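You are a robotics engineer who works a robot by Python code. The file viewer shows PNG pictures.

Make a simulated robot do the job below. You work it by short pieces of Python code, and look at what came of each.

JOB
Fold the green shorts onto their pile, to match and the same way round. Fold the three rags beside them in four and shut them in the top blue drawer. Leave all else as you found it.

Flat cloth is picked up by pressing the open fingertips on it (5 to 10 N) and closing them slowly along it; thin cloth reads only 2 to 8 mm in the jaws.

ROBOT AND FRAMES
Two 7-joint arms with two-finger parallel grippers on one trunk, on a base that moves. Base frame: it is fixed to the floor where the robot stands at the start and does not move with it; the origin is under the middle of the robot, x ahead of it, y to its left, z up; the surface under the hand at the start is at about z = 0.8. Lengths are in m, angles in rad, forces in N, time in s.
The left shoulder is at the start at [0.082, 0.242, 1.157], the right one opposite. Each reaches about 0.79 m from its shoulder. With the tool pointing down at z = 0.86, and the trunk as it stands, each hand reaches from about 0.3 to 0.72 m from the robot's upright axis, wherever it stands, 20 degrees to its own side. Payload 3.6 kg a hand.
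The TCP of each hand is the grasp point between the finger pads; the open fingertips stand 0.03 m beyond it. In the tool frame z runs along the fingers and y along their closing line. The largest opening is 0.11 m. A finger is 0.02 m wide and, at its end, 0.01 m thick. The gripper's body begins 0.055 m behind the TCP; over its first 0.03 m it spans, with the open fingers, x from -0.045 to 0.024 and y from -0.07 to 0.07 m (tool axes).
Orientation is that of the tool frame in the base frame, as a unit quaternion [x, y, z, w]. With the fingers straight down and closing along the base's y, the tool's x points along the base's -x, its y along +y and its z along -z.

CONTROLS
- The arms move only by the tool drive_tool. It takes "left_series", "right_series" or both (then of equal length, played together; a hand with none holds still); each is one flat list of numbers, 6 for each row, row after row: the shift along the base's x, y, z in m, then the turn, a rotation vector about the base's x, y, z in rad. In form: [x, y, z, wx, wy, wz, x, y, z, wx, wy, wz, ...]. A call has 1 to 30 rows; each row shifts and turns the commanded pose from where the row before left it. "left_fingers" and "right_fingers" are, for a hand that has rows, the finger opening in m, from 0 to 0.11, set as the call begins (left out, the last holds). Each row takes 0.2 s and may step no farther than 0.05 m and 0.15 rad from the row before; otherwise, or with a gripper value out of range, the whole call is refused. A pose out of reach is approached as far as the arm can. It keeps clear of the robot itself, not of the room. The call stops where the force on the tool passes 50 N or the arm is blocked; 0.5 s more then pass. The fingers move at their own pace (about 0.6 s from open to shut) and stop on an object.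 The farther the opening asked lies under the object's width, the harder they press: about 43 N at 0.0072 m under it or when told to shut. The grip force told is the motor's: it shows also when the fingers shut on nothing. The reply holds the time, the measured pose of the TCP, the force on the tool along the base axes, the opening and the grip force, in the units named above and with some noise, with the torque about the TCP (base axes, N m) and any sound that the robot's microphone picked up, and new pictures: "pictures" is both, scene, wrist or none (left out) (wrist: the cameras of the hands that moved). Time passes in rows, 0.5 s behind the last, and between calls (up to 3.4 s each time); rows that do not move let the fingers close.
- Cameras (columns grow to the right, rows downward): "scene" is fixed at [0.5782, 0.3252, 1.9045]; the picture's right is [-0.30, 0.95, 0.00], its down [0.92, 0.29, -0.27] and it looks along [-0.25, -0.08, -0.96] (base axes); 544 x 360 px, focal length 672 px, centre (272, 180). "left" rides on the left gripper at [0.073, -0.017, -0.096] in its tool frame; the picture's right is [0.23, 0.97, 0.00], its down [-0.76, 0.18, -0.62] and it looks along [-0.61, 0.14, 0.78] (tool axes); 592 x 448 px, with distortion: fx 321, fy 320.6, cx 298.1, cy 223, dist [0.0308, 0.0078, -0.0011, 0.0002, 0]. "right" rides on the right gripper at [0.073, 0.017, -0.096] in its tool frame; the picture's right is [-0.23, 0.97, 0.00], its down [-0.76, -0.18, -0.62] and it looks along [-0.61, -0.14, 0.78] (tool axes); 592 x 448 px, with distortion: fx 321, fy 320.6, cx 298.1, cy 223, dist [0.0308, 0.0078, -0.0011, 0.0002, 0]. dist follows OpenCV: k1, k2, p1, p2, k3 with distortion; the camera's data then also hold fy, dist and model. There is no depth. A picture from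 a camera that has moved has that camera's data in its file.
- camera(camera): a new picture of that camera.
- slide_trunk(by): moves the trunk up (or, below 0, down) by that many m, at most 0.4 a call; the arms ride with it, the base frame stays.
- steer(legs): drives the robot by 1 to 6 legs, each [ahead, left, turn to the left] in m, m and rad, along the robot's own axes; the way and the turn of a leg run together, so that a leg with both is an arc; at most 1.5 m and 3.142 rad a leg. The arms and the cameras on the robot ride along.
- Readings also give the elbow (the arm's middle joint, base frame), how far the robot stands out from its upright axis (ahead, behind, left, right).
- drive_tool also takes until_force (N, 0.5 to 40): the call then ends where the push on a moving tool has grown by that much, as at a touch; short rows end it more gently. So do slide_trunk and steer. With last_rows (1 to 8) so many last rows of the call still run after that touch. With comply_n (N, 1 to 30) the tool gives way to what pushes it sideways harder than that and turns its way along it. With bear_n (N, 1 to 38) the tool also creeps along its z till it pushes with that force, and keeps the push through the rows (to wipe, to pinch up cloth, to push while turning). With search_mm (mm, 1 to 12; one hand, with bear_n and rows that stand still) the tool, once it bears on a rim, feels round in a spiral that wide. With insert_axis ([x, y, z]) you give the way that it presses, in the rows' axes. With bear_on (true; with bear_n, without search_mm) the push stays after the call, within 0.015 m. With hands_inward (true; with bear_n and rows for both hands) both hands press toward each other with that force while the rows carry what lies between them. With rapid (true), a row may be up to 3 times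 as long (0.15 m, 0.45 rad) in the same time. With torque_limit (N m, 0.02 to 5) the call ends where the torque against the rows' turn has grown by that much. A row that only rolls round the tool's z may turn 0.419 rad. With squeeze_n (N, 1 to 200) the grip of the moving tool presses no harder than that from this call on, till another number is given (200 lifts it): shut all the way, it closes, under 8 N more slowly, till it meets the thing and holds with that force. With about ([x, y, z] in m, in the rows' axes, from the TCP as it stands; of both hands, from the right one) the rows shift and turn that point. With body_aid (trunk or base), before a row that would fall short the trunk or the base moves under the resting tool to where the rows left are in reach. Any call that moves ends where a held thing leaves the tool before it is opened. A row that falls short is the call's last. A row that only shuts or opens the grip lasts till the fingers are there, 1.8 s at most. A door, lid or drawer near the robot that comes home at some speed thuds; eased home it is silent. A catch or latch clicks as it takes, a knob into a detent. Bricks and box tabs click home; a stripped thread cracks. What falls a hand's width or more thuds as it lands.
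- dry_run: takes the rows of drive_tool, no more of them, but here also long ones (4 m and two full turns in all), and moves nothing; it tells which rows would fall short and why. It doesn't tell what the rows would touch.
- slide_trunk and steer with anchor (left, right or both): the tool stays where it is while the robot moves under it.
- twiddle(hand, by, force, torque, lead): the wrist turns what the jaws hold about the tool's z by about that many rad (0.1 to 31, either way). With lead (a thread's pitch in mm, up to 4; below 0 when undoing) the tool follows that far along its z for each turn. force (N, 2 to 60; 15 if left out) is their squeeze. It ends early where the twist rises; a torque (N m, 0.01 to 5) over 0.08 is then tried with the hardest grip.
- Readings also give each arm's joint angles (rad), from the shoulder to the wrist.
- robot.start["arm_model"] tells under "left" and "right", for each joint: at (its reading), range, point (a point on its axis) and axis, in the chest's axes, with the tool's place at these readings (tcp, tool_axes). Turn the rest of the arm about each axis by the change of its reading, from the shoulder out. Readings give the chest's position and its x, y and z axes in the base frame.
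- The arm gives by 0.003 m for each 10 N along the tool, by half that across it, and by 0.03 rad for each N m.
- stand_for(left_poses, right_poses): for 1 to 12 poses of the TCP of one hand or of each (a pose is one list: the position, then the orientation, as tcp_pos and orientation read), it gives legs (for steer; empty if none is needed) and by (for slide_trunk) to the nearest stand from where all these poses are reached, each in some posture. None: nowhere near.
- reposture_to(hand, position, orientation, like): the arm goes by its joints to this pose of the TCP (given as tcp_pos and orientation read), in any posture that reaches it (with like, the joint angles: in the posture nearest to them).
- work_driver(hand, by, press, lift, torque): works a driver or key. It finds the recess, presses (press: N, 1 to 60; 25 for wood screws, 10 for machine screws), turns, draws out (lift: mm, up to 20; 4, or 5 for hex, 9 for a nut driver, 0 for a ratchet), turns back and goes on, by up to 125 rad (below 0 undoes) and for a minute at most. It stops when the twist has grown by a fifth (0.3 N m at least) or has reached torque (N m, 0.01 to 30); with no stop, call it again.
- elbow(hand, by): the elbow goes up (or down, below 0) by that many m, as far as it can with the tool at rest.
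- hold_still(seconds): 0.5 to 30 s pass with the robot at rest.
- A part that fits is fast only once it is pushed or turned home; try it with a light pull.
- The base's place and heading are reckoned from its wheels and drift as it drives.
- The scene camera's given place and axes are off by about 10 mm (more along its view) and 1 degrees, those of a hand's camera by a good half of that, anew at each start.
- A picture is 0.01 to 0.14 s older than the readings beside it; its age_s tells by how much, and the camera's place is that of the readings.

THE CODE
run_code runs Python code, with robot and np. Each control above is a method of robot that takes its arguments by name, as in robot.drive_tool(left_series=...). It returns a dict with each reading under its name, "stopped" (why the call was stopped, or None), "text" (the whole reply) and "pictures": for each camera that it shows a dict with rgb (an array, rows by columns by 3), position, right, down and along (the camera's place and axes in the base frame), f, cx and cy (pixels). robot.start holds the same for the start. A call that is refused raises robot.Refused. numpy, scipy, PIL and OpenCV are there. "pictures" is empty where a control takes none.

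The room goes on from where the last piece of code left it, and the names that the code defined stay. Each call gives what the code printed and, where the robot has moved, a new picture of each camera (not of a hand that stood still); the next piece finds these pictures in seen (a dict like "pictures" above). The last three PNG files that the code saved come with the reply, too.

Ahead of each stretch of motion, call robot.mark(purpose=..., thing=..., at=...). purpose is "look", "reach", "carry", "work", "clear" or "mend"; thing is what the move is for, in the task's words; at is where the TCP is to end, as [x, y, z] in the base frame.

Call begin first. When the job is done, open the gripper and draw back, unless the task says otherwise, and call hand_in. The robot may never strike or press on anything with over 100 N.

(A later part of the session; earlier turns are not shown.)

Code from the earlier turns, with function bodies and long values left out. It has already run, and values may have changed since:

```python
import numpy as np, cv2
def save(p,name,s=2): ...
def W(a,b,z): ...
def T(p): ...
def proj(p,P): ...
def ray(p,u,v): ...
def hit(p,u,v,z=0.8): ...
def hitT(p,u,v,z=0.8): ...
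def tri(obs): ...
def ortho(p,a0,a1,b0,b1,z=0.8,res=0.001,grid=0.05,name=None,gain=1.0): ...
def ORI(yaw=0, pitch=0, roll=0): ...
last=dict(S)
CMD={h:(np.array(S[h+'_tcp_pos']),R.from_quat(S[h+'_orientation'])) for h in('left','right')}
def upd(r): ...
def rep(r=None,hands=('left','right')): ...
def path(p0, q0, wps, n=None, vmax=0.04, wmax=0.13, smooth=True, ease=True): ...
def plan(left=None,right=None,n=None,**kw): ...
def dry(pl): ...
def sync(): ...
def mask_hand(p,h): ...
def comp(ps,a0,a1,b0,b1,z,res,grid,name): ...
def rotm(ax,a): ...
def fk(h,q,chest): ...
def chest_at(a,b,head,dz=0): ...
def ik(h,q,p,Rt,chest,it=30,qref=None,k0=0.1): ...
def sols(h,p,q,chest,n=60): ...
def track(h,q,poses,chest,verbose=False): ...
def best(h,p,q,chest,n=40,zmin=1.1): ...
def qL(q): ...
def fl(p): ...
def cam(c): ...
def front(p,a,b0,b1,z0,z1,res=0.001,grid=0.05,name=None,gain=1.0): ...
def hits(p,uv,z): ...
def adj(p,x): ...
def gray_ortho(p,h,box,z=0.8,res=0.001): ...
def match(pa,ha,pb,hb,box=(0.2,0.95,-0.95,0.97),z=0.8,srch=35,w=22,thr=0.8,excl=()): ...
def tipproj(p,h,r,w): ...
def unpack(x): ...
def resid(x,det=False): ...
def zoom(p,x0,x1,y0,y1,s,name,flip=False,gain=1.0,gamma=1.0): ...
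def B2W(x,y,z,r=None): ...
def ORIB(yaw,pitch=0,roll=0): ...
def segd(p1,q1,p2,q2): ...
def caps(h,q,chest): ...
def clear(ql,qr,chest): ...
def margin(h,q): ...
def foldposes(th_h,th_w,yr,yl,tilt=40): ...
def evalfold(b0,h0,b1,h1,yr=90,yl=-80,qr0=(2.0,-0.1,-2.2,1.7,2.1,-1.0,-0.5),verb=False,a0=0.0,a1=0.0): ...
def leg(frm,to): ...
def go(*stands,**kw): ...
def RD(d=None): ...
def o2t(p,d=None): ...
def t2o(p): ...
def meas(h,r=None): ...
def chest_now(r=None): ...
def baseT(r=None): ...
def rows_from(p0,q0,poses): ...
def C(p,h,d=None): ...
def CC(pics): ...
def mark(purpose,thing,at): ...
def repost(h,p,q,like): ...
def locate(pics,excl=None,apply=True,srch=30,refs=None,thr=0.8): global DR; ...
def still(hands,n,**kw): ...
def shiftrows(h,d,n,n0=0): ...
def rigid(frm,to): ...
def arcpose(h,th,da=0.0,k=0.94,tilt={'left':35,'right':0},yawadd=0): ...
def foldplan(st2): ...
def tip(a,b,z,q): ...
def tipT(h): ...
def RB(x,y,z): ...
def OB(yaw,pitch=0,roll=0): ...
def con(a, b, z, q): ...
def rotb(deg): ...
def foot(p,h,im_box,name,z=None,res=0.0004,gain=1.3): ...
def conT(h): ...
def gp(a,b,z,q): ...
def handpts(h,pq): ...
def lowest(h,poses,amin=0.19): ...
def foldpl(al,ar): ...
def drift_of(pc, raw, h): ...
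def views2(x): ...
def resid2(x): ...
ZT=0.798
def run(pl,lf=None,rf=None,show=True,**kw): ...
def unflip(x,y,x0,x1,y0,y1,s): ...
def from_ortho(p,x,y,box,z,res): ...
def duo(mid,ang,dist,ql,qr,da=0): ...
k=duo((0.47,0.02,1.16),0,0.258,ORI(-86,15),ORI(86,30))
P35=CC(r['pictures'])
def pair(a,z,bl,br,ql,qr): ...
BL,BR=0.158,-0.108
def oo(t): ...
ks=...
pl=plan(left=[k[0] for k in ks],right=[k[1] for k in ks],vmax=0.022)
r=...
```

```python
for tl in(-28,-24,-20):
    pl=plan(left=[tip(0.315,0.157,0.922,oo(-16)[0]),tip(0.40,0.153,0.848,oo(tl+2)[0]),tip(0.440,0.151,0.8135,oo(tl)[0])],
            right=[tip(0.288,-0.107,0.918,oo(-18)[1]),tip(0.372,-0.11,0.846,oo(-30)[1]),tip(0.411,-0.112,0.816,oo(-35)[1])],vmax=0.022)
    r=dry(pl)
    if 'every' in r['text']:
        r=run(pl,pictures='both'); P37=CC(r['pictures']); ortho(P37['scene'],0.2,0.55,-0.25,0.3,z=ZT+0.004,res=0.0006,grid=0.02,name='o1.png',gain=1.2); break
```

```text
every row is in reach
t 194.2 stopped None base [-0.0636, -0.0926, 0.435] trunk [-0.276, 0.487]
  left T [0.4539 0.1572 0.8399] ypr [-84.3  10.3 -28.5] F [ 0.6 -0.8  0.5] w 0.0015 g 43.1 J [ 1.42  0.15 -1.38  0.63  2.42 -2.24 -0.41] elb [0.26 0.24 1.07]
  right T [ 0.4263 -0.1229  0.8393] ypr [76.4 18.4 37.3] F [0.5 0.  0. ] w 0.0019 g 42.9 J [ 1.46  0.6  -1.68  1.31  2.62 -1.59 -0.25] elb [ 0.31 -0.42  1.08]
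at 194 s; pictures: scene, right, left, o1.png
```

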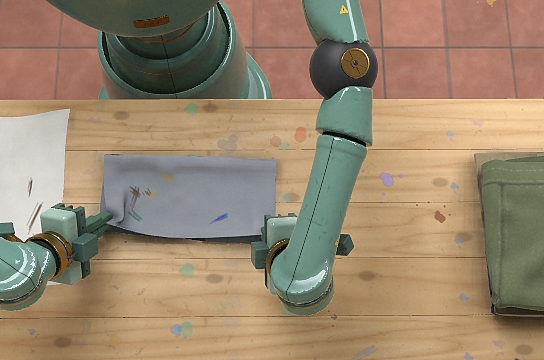

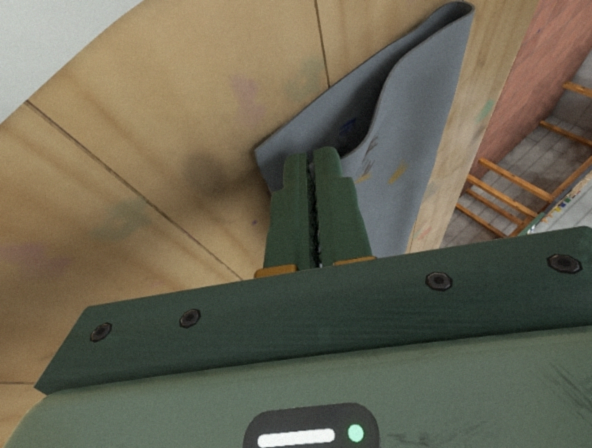

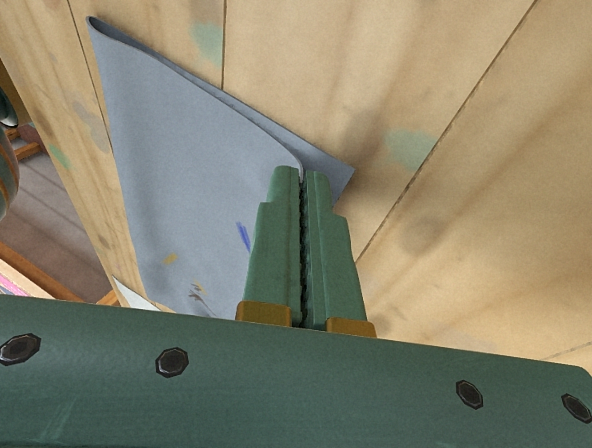

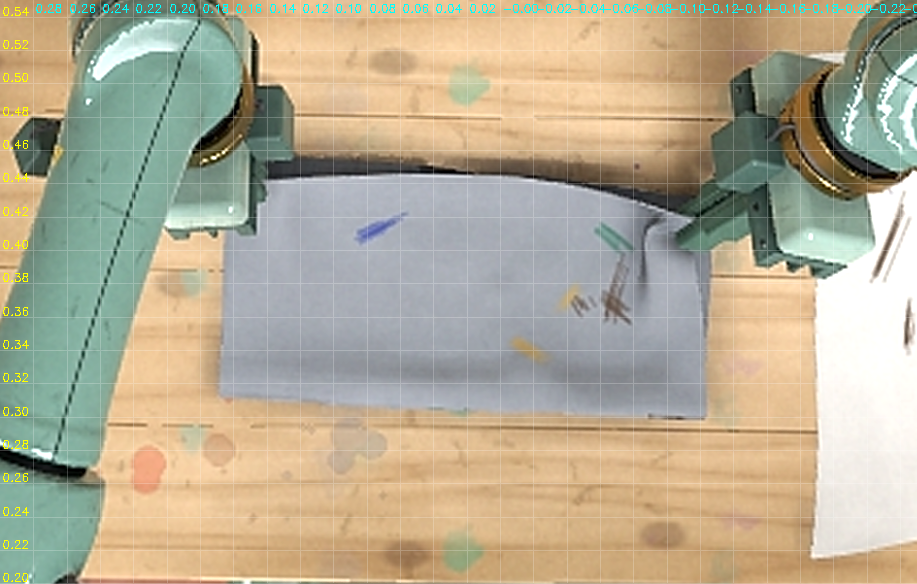

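```python
def back(h,d,up=0): p,q=CMD[h]; return (p-q.apply([0,0,d])+[0,0,up],q)
q2=ORI(-2.6,0,-2.5)
pl=plan(left=[back('left',0.02,0.004),back('left',0.04,0.03),(W(0.40,0.36,1.0),ORI(-40,5))],right=[back('right',0.025,0.004),back('right',0.04,0.04),tip(0.39,0.04,0.90,ORI(20,0)),tip(0.385,0.153,0.85,q2)],vmax=0.04)
pl={h:[CMD[h]]*2+pl[h] for h in pl}
ext=[tip(0.385,0.153,0.80,q2),tip(0.378,0.02,0.92,ORI(-2.6,0,10)),tip(0.373,-0.083,0.815,ORI(-2.6,0,48))]
r=dry({'left':pl['left']+[pl['left'][-1]]*3,'right':pl['right']+ext})
if 'every' in r['text']:
    mark("reach","the end of the halved grey rag",W(0.385,0.153,0.83))
    r=run(pl,lf=0.02,rf=0.03,pictures='both'); P38=CC(r['pictures'])
    _=foot(P38['right'],'right',(0.29,0.49,0.02,0.24),'o1.png',z=ZT+0.003)
```

```text
every row is in reach
t 198.9 stopped None base [-0.0636, -0.0926, 0.435] trunk [-0.276, 0.487]
  left T [0.3999 0.3603 0.9997] ypr [-40.1   5.4   0. ] F [ 0.1 -0.1 -0.3] w 0.0196 g 0.0 J [ 1.64  1.02 -1.33  1.62  2.21 -2.    0.39] elb [0.12 0.45 1.15]
  right T [0.3849 0.155  0.8801] ypr [-2.6 -0.3 -2.5] F [-0.1  0.3  0.2] w 0.0298 g 0.1 J [ 1.72 -0.38 -1.94  0.86  2.27 -1.59  1.91] elb [ 0.28 -0.12  1.14]
at 199 s; pictures: scene, right, left, o1.png
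```

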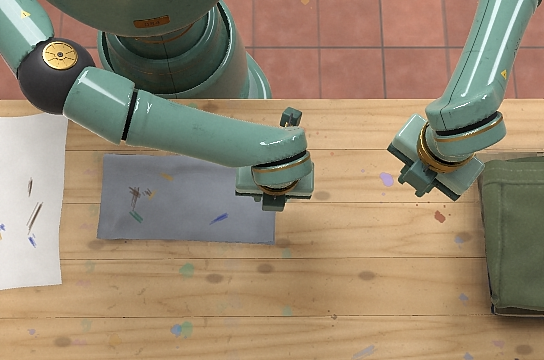

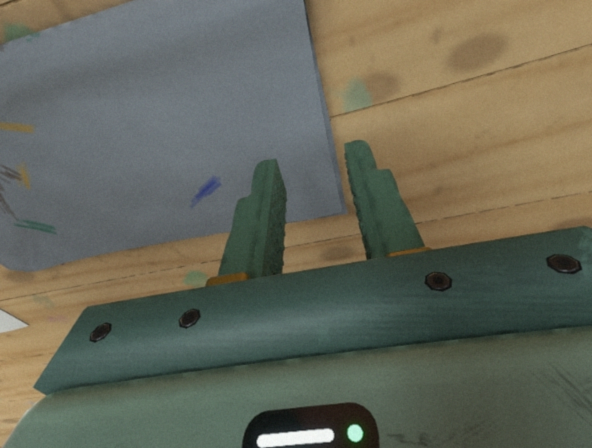

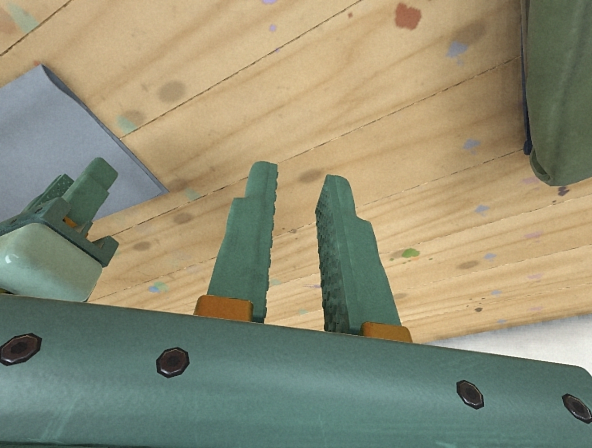

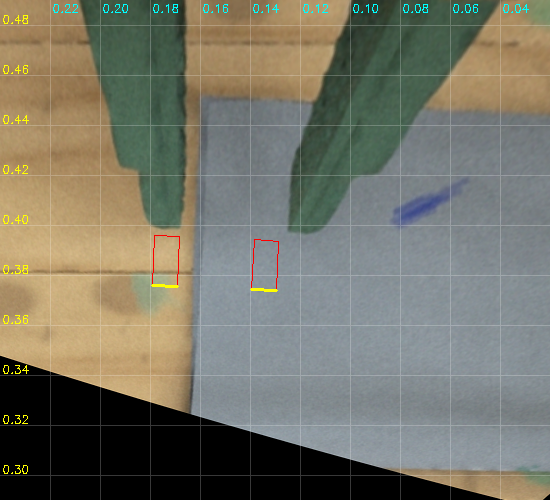

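```python
run(plan(right=[tip(0.379,0.150,0.805,q2)],vmax=0.03),show=False)
r=still(('right',),5,bear_n=6,insert_axis=[0,0,-1]); print(T(np.array(last['right_moment'])),tipT('right'))
mark("work","pinch the end of the halved grey rag",CMD['right'][0])
r=run({'right':shiftrows('right',W(-0.0005,-0.011,0),2,4)},rf=0.0,bear_n=6,insert_axis=[0,0,-1],squeeze_n=35,pictures='wrist'); print(tipT('right'))
zoom(r['pictures']['right'],150,480,20,300,3.5,'o1.png',gain=1.6)
```

```text
t 201.3 stopped None base [-0.0636, -0.0925, 0.435] trunk [-0.276, 0.487]
  right T [0.3792 0.1511 0.8297] ypr [-2.5 -0.2 -2.5] F [0.6 0.6 6.4] w 0.0298 g 0.0 J [ 1.61 -0.4  -1.98  0.81  2.17 -1.51  1.87] elb [ 0.28 -0.12  1.11]
[-0.16994033 -0.0414763   0.02      ] [0.37909461 0.14981863 0.7997291 ]
t 202.7 stopped None base [-0.0636, -0.0926, 0.435] trunk [-0.276, 0.487]
  right T [0.379  0.1402 0.8304] ypr [-2.6 -0.3 -2.4] F [-1.2  0.7  6.9] w 0.0025 g 43.0 J [ 1.63 -0.35 -1.98  0.91  2.15 -1.49  1.9 ] elb [ 0.29 -0.13  1.12]
[0.37876142 0.13899973 0.80042647]
at 203 s; pictures: scene, right, o1.png
```

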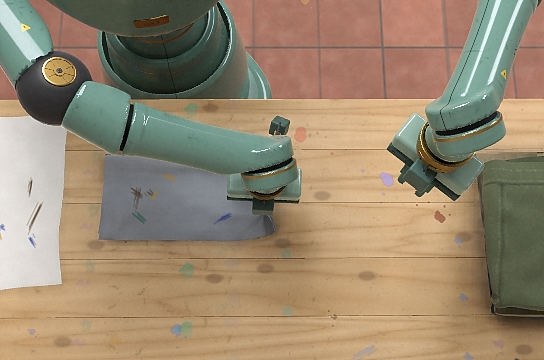

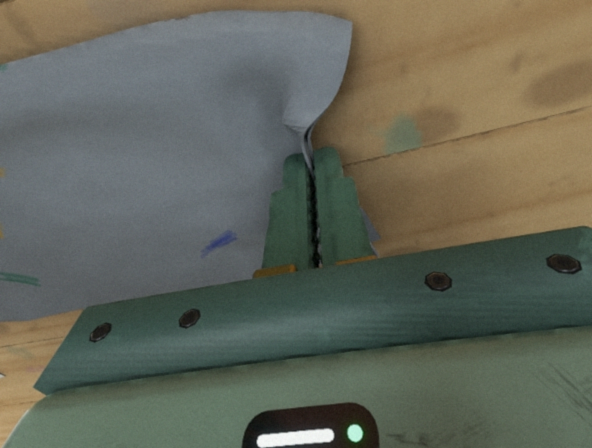

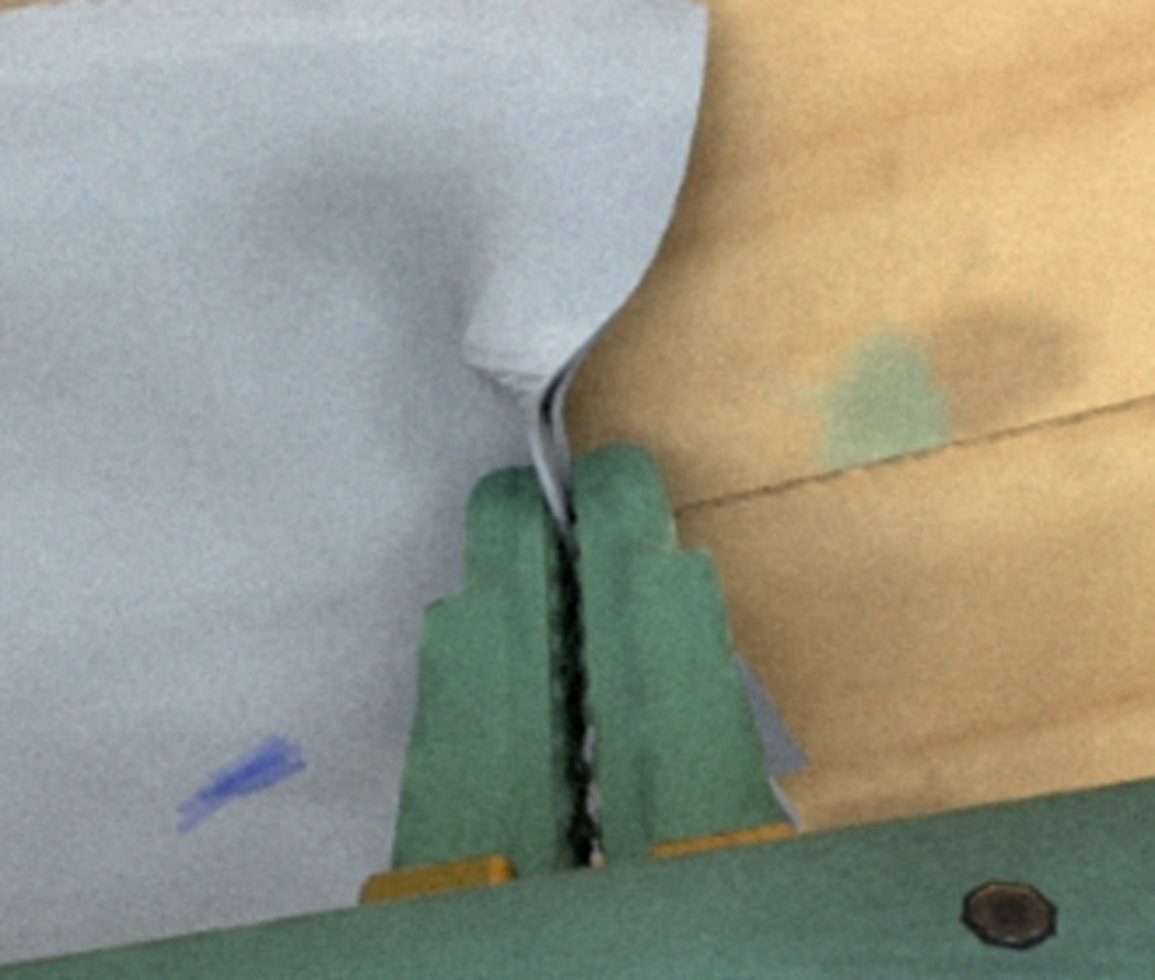

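```python
pl=plan(right=[tip(0.378,0.122,0.825,ORI(-2.6,0,-2)),tip(0.373,0.012,0.922,ORI(-2.6,0,10)),tip(0.370,-0.06,0.846,ORI(-2.6,0,40)),tip(0.367,-0.098,0.813,ORI(-2.6,0,48))],vmax=0.022)
print(len(pl['right']),lowest('right',pl['right'])); r=dry(pl)
if 'every' in r['text']:
    mark("work","fold the grey rag in four",pl['right'][-1][0])
    r=run(pl,pictures='both'); P39=CC(r['pictures']); ortho(P39['scene'],0.25,0.52,-0.22,0.12,z=ZT+0.005,res=0.0004,grid=0.02,name='o1.png',gain=1.2)
```

```text
18 [ 0.407 -0.21   0.818]
every row is in reach
t 206.7 stopped None base [-0.0636, -0.0925, 0.435] trunk [-0.276, 0.487]
  right T [ 0.3663 -0.1213  0.8311] ypr [-2.7 -0.  48.1] F [0.4 0.4 0. ] w 0.0023 g 43.4 J [ 1.39  1.   -1.86  2.04  1.62 -0.41  1.16] elb [ 0.23 -0.52  1.09]
at 207 s; pictures: scene, right, o1.png
```

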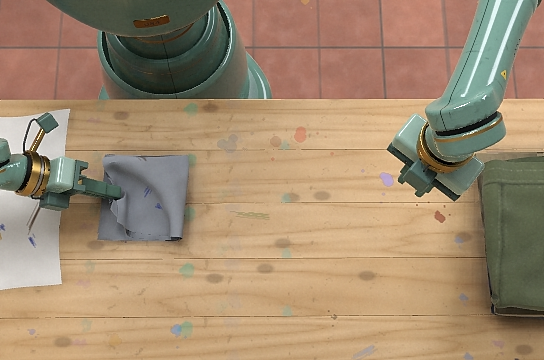

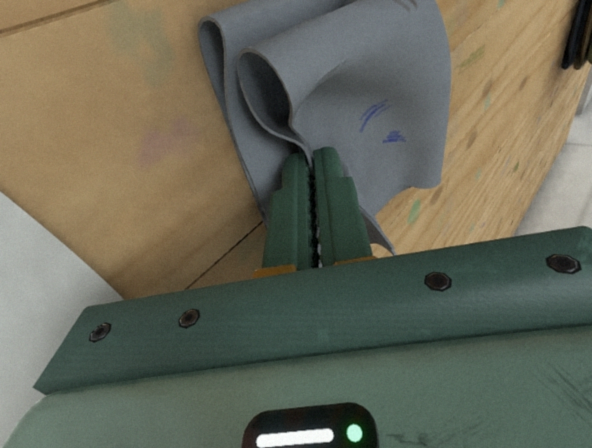

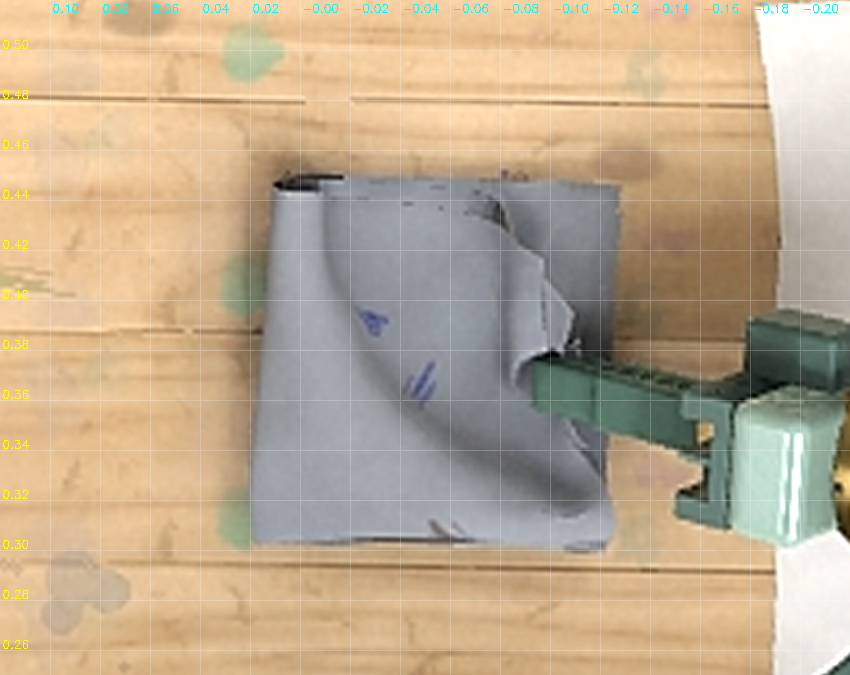

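```python
pl=plan(right=[tip(0.367,-0.097,0.856,ORI(-2.6,0,60))],n=4)
mark("mend","the tucked corner of the grey rag",pl['right'][-1][0])
r=run(pl,pictures='both'); P40=CC(r['pictures']); ortho(P40['scene'],0.25,0.52,-0.22,0.12,z=ZT+0.005,res=0.0004,grid=0.02,name='o1.png',gain=1.2)
zoom(r['pictures']['right'],150,500,0,310,3,'o2.png',gain=1.6)
```

```text
t 208.2 stopped None base [-0.0636, -0.0925, 0.435] trunk [-0.276, 0.487]
  right T [ 0.3664 -0.123   0.8715] ypr [-2.7  0.2 59.7] F [ 0.4  0.5 -0.1] w 0.0023 g 43.2 J [ 1.23  1.1  -1.65  2.07  2.07 -0.37  0.65] elb [ 0.2  -0.54  1.08]
at 208 s; pictures: scene, right, o1.png, o2.png
```

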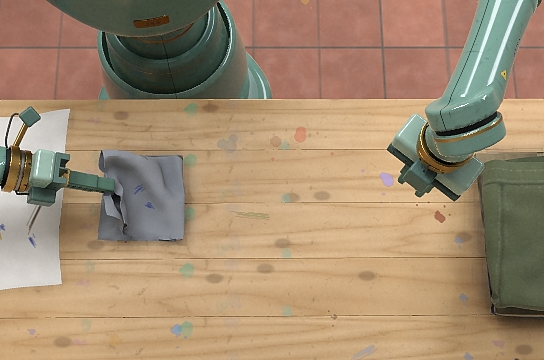

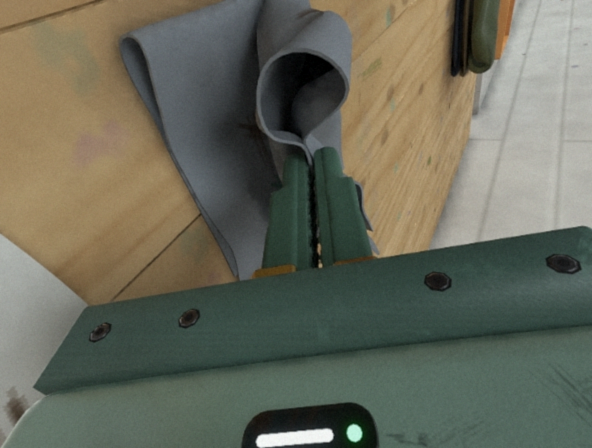

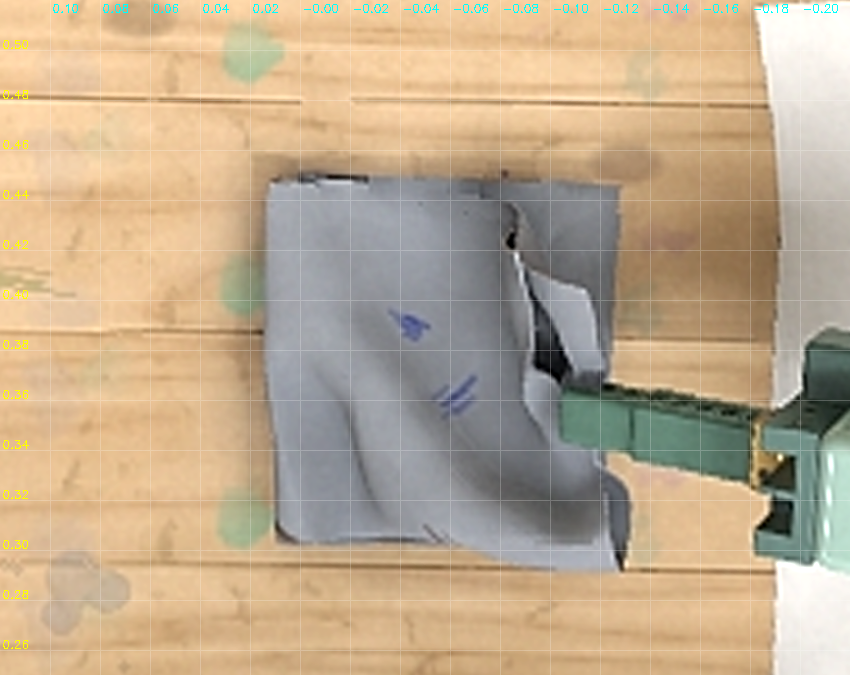

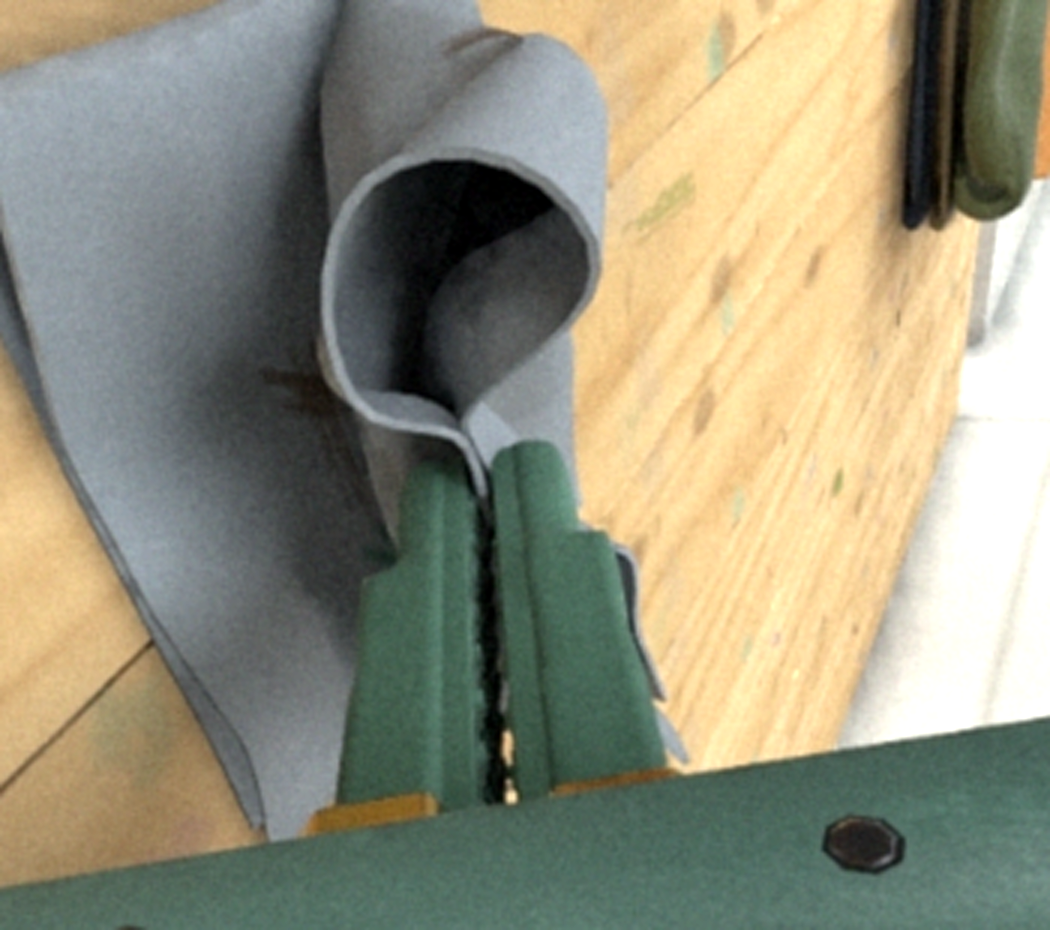

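```python
pl=plan(right=[tip(0.367,-0.099,0.813,ORI(-2.6,0,48))],n=4); run(pl,show=False)
pl=plan(right=[(CMD['right'][0]+W(0,-0.03,0.012),CMD['right'][1]),tip(0.36,-0.15,0.87,ORI(-2.6,0,35)),(W(0.36,-0.19,0.97),ORI(20,0,5))],vmax=0.035)
pl={'right':[CMD['right']]*2+pl['right']}
mark("clear","the folded grey rag",pl['right'][-1][0])
r=run(pl,rf=0.022,pictures='both'); P41=CC(r['pictures']); ortho(P41['scene'],0.25,0.52,-0.22,0.12,z=ZT+0.005,res=0.0004,grid=0.02,name='o1.png',gain=1.2)
```

```text
t 212.8 stopped None base [-0.0636, -0.0926, 0.435] trunk [-0.276, 0.487]
  right T [ 0.3591 -0.1898  0.9698] ypr [20.2  0.1  4.9] F [-0.5  0.5  0. ] w 0.0222 g 0.1 J [ 2.09  0.89 -1.98  2.22  2.14 -1.5   1.52] elb [ 0.26 -0.5   1.22]
at 213 s; pictures: scene, right, o1.png
```

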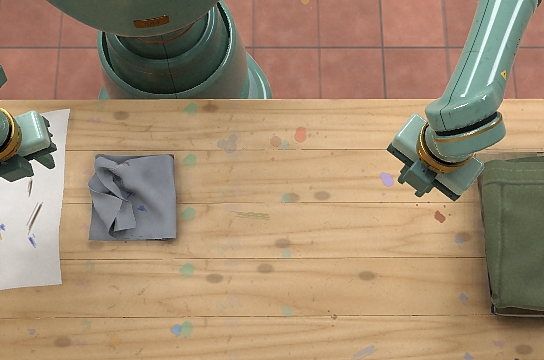

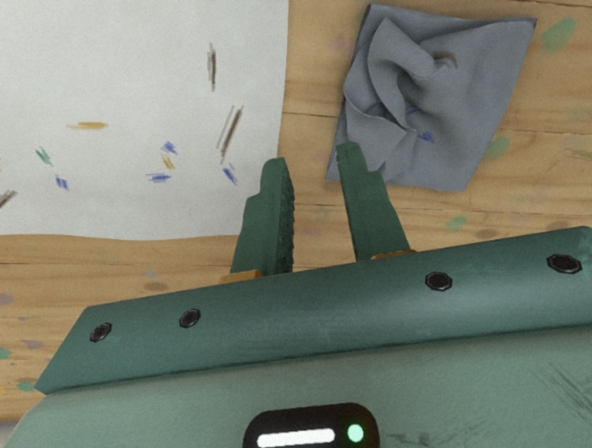

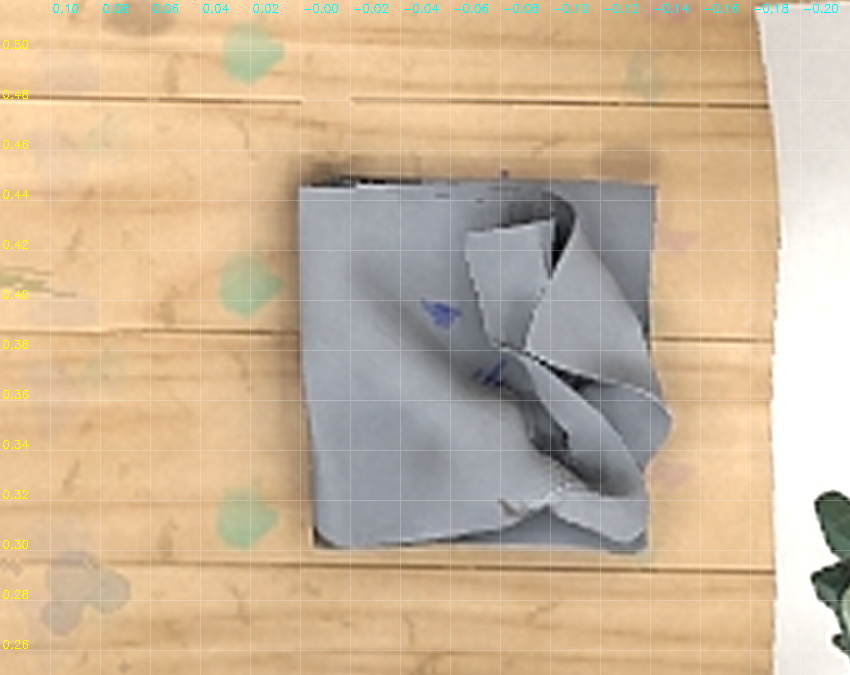

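```python
zoom(P41['right'],315,545,0,200,5,'o1.png',flip=True,gain=1.7)
zoom(P41['scene'],75,190,140,252,9,'o2.png',flip=True,gain=1.4)
```

```text
at 213 s; pictures: o1.png, o2.png
```

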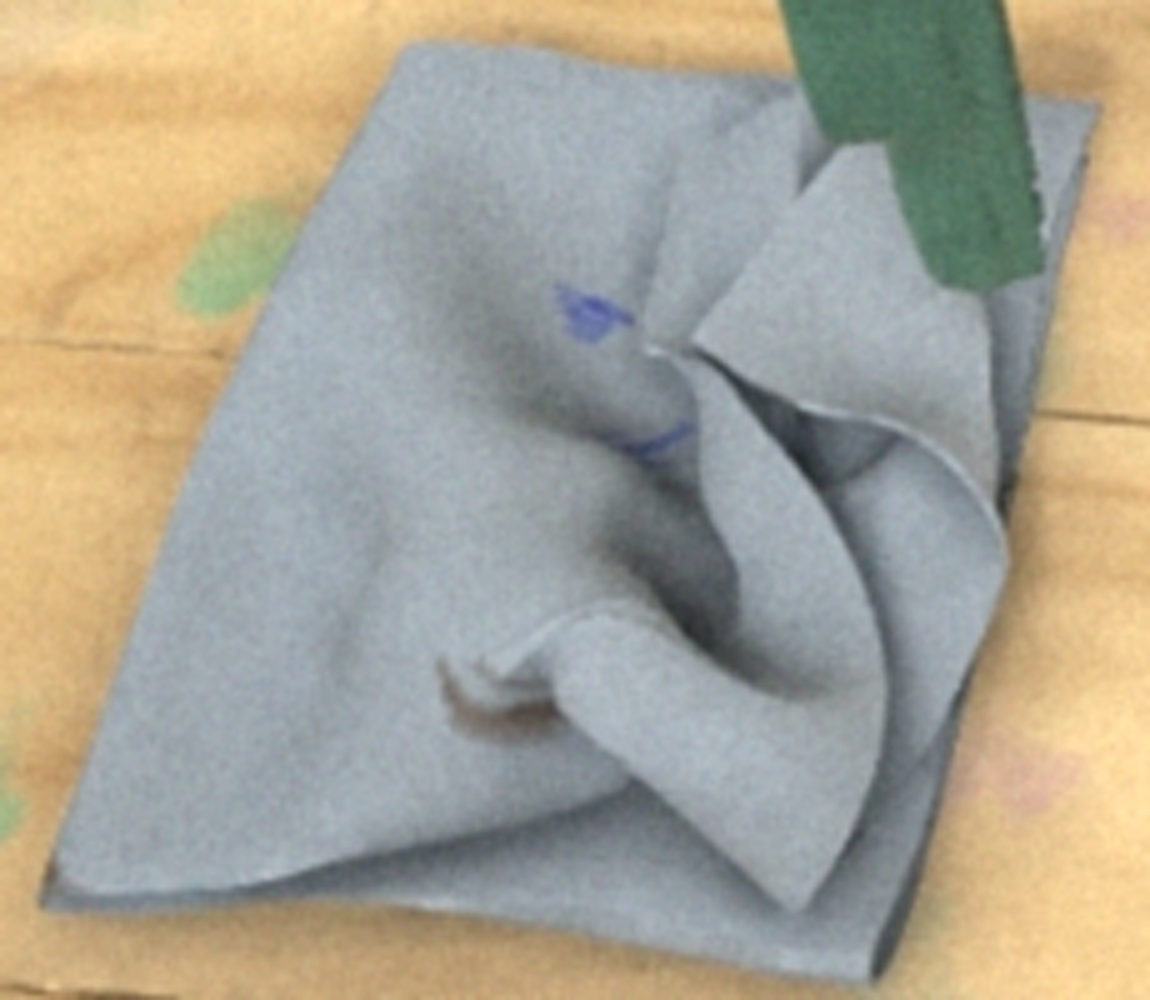

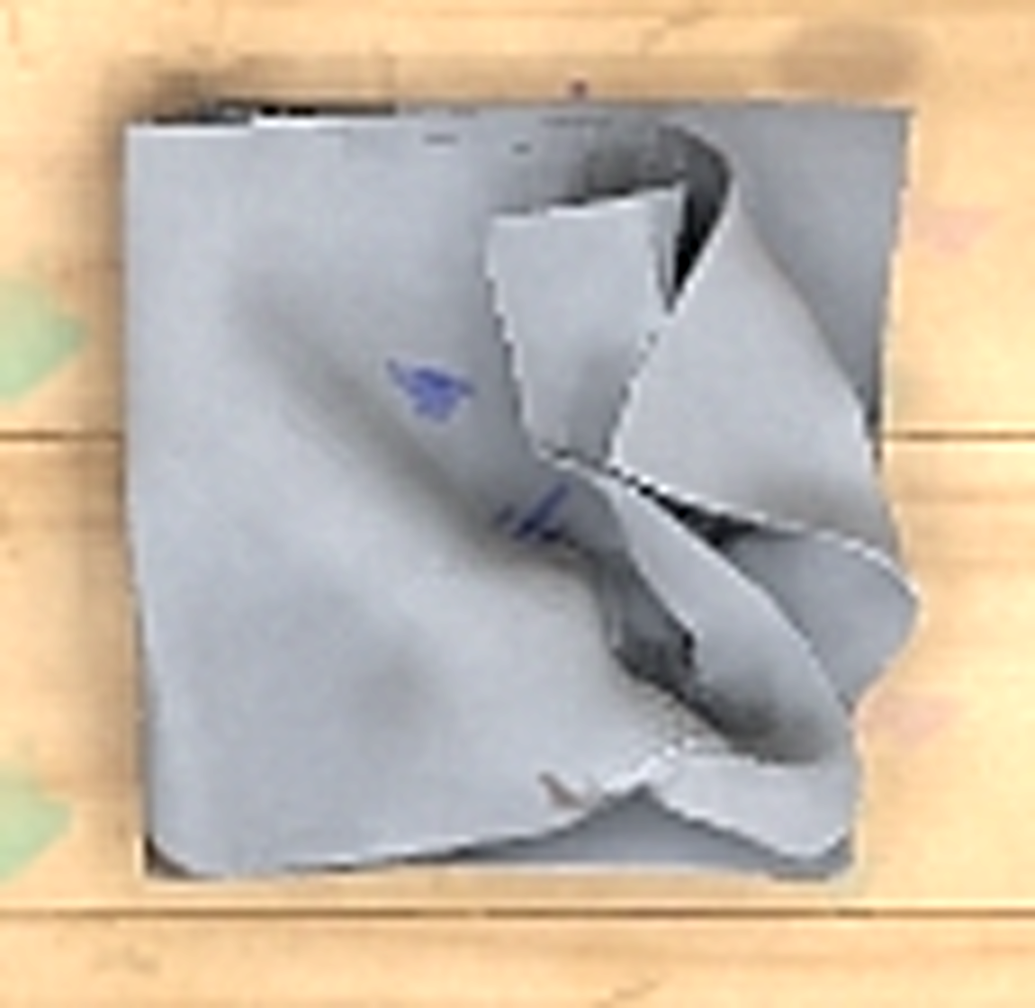

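```python
qh=ORI(-90,42)
p1=plan(left=[con(0.378,0.0,0.86,qh),con(0.375,-0.010,0.809,qh)],right=[tip(0.375,-0.06,0.87,ORI(88,18)),con(0.375,-0.038,0.825,ORI(90,20))])
ext=[con(0.375,-0.036,0.8045,ORI(90,20)),con(0.375,-0.07,0.8045,ORI(90,2)),tip(0.375,-0.165,0.8045,ORI(90,0))]
r=dry({'left':p1['left']+[p1['left'][-1]]*3,'right':p1['right']+ext})
if 'every' in r['text']:
    mark("mend","the curled end of the grey rag",W(0.375,-0.165,0.835))
    run(p1,lf=0.004,rf=0.075)
    r=still(('left',),5,bear_n=3,insert_axis=[0,0,-1],bear_on=True)
    pl=plan(right=ext,vmax=0.016,wmax=0.09); print(len(pl['right']))
    r=run(pl,pictures='both'); P42=CC(r['pictures']); ortho(P42['scene'],0.25,0.52,-0.22,0.12,z=ZT+0.005,res=0.0004,grid=0.02,name='o1.png',gain=1.2)
```

```text
every row is in reach
t 215.9 stopped None base [-0.0636, -0.0925, 0.435] trunk [-0.276, 0.487]
  left T [0.3743 0.002  0.8377] ypr [-89.8  41.7  -0.3] F [-0.2 -0.3  1.3] w 0.0032 g 0.1 J [ 1.02  0.47 -1.19  1.69  1.8  -1.28 -0.43] elb [0.17 0.33 0.98]
  right T [ 0.3754 -0.0385  0.8569] ypr [89.6 19.7  0.2] F [-0.2  0.3  0.4] w 0.0752 g 0.0 J [ 1.57  0.55 -1.77  1.92  1.64 -1.19  0.36] elb [ 0.32 -0.4   1.11]
t 217.1 stopped None base [-0.0636, -0.0925, 0.435] trunk [-0.276, 0.487]
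  left T [0.3749 0.0026 0.8363] ypr [-89.7  41.7  -0.3] F [ 0.2 -0.1  1.3] w 0.0032 g 0.0 J [ 1.02  0.47 -1.19  1.68  1.8  -1.28 -0.43] elb [0.17 0.33 0.98]
13
t 220.0 stopped None base [-0.0636, -0.0925, 0.435] trunk [-0.276, 0.487]
  right T [ 0.3751 -0.1665  0.8349] ypr [90.   0.1 -0.2] F [-0.5  0.5  0.2] w 0.0752 g 0.0 J [ 1.69  0.72 -1.97  2.03  1.74 -1.42  0.38] elb [ 0.3  -0.45  1.14]
at 220 s; pictures: scene, right, left, o1.png
```

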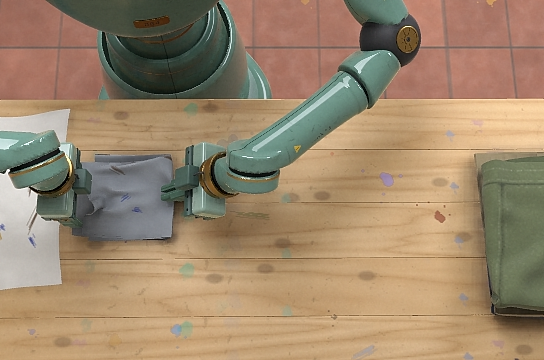

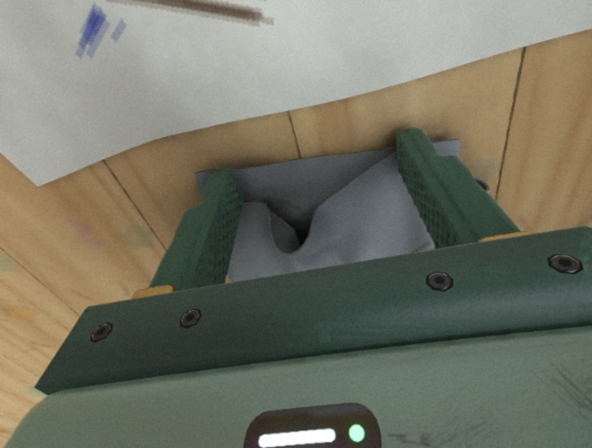

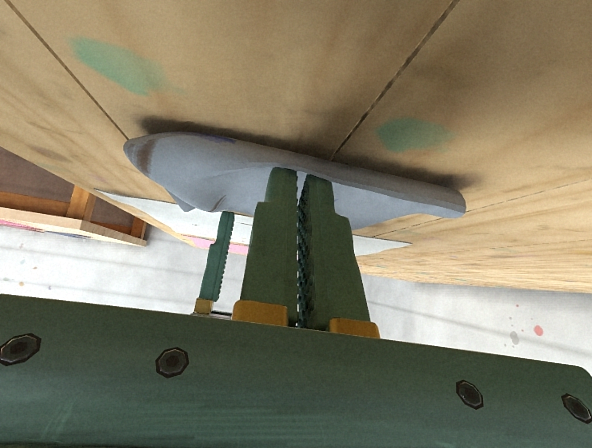

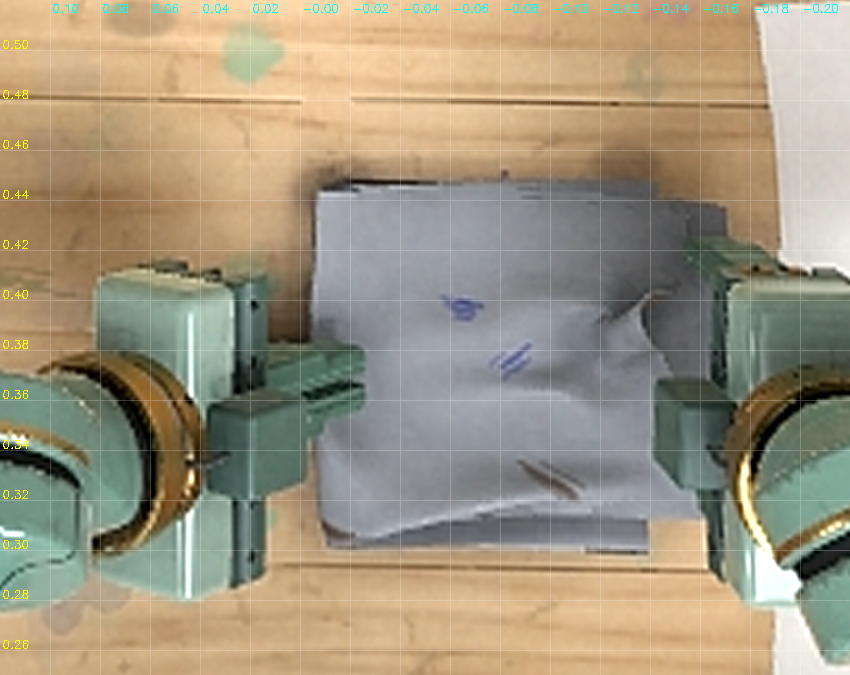

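```python
import inspect
print(tipT('left'),tipT('right'),baseT())
```

```text
[ 0.37452627 -0.01714571  0.81160845] [ 0.37521287 -0.16641666  0.80490024] (np.float64(-0.06792492931654756), np.float64(-0.06885496503185148), np.float64(10.171405330791499))
at 220 s; pictures: none, as the robot has not moved
```

```python
ps=cam('scene'); pl_=cam('left'); pr_=cam('right')
print(type(ps), ps.keys() if isinstance(ps,dict) else '')
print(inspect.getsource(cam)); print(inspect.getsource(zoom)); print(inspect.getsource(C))
```

```text
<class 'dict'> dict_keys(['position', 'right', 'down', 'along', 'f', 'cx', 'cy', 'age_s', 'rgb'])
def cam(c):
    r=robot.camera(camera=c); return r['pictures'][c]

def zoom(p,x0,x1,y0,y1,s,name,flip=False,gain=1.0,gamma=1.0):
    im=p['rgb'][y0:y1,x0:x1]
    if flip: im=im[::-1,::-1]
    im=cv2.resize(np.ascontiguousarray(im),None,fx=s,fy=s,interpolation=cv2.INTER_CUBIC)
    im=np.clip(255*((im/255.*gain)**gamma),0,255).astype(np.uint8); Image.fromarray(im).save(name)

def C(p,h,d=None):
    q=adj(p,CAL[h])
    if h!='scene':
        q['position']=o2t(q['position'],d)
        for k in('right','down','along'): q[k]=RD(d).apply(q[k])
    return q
at 220 s; pictures: none, as the robot has not moved
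```

```python
zoom(ps,0,544,0,360,2,'s.png'); zoom(pl_,0,592,0,448,2,'l.png'); zoom(pr_,0,592,0,448,2,'r.png')
```

```text
at 220 s; pictures: s.png, l.png, r.png
```

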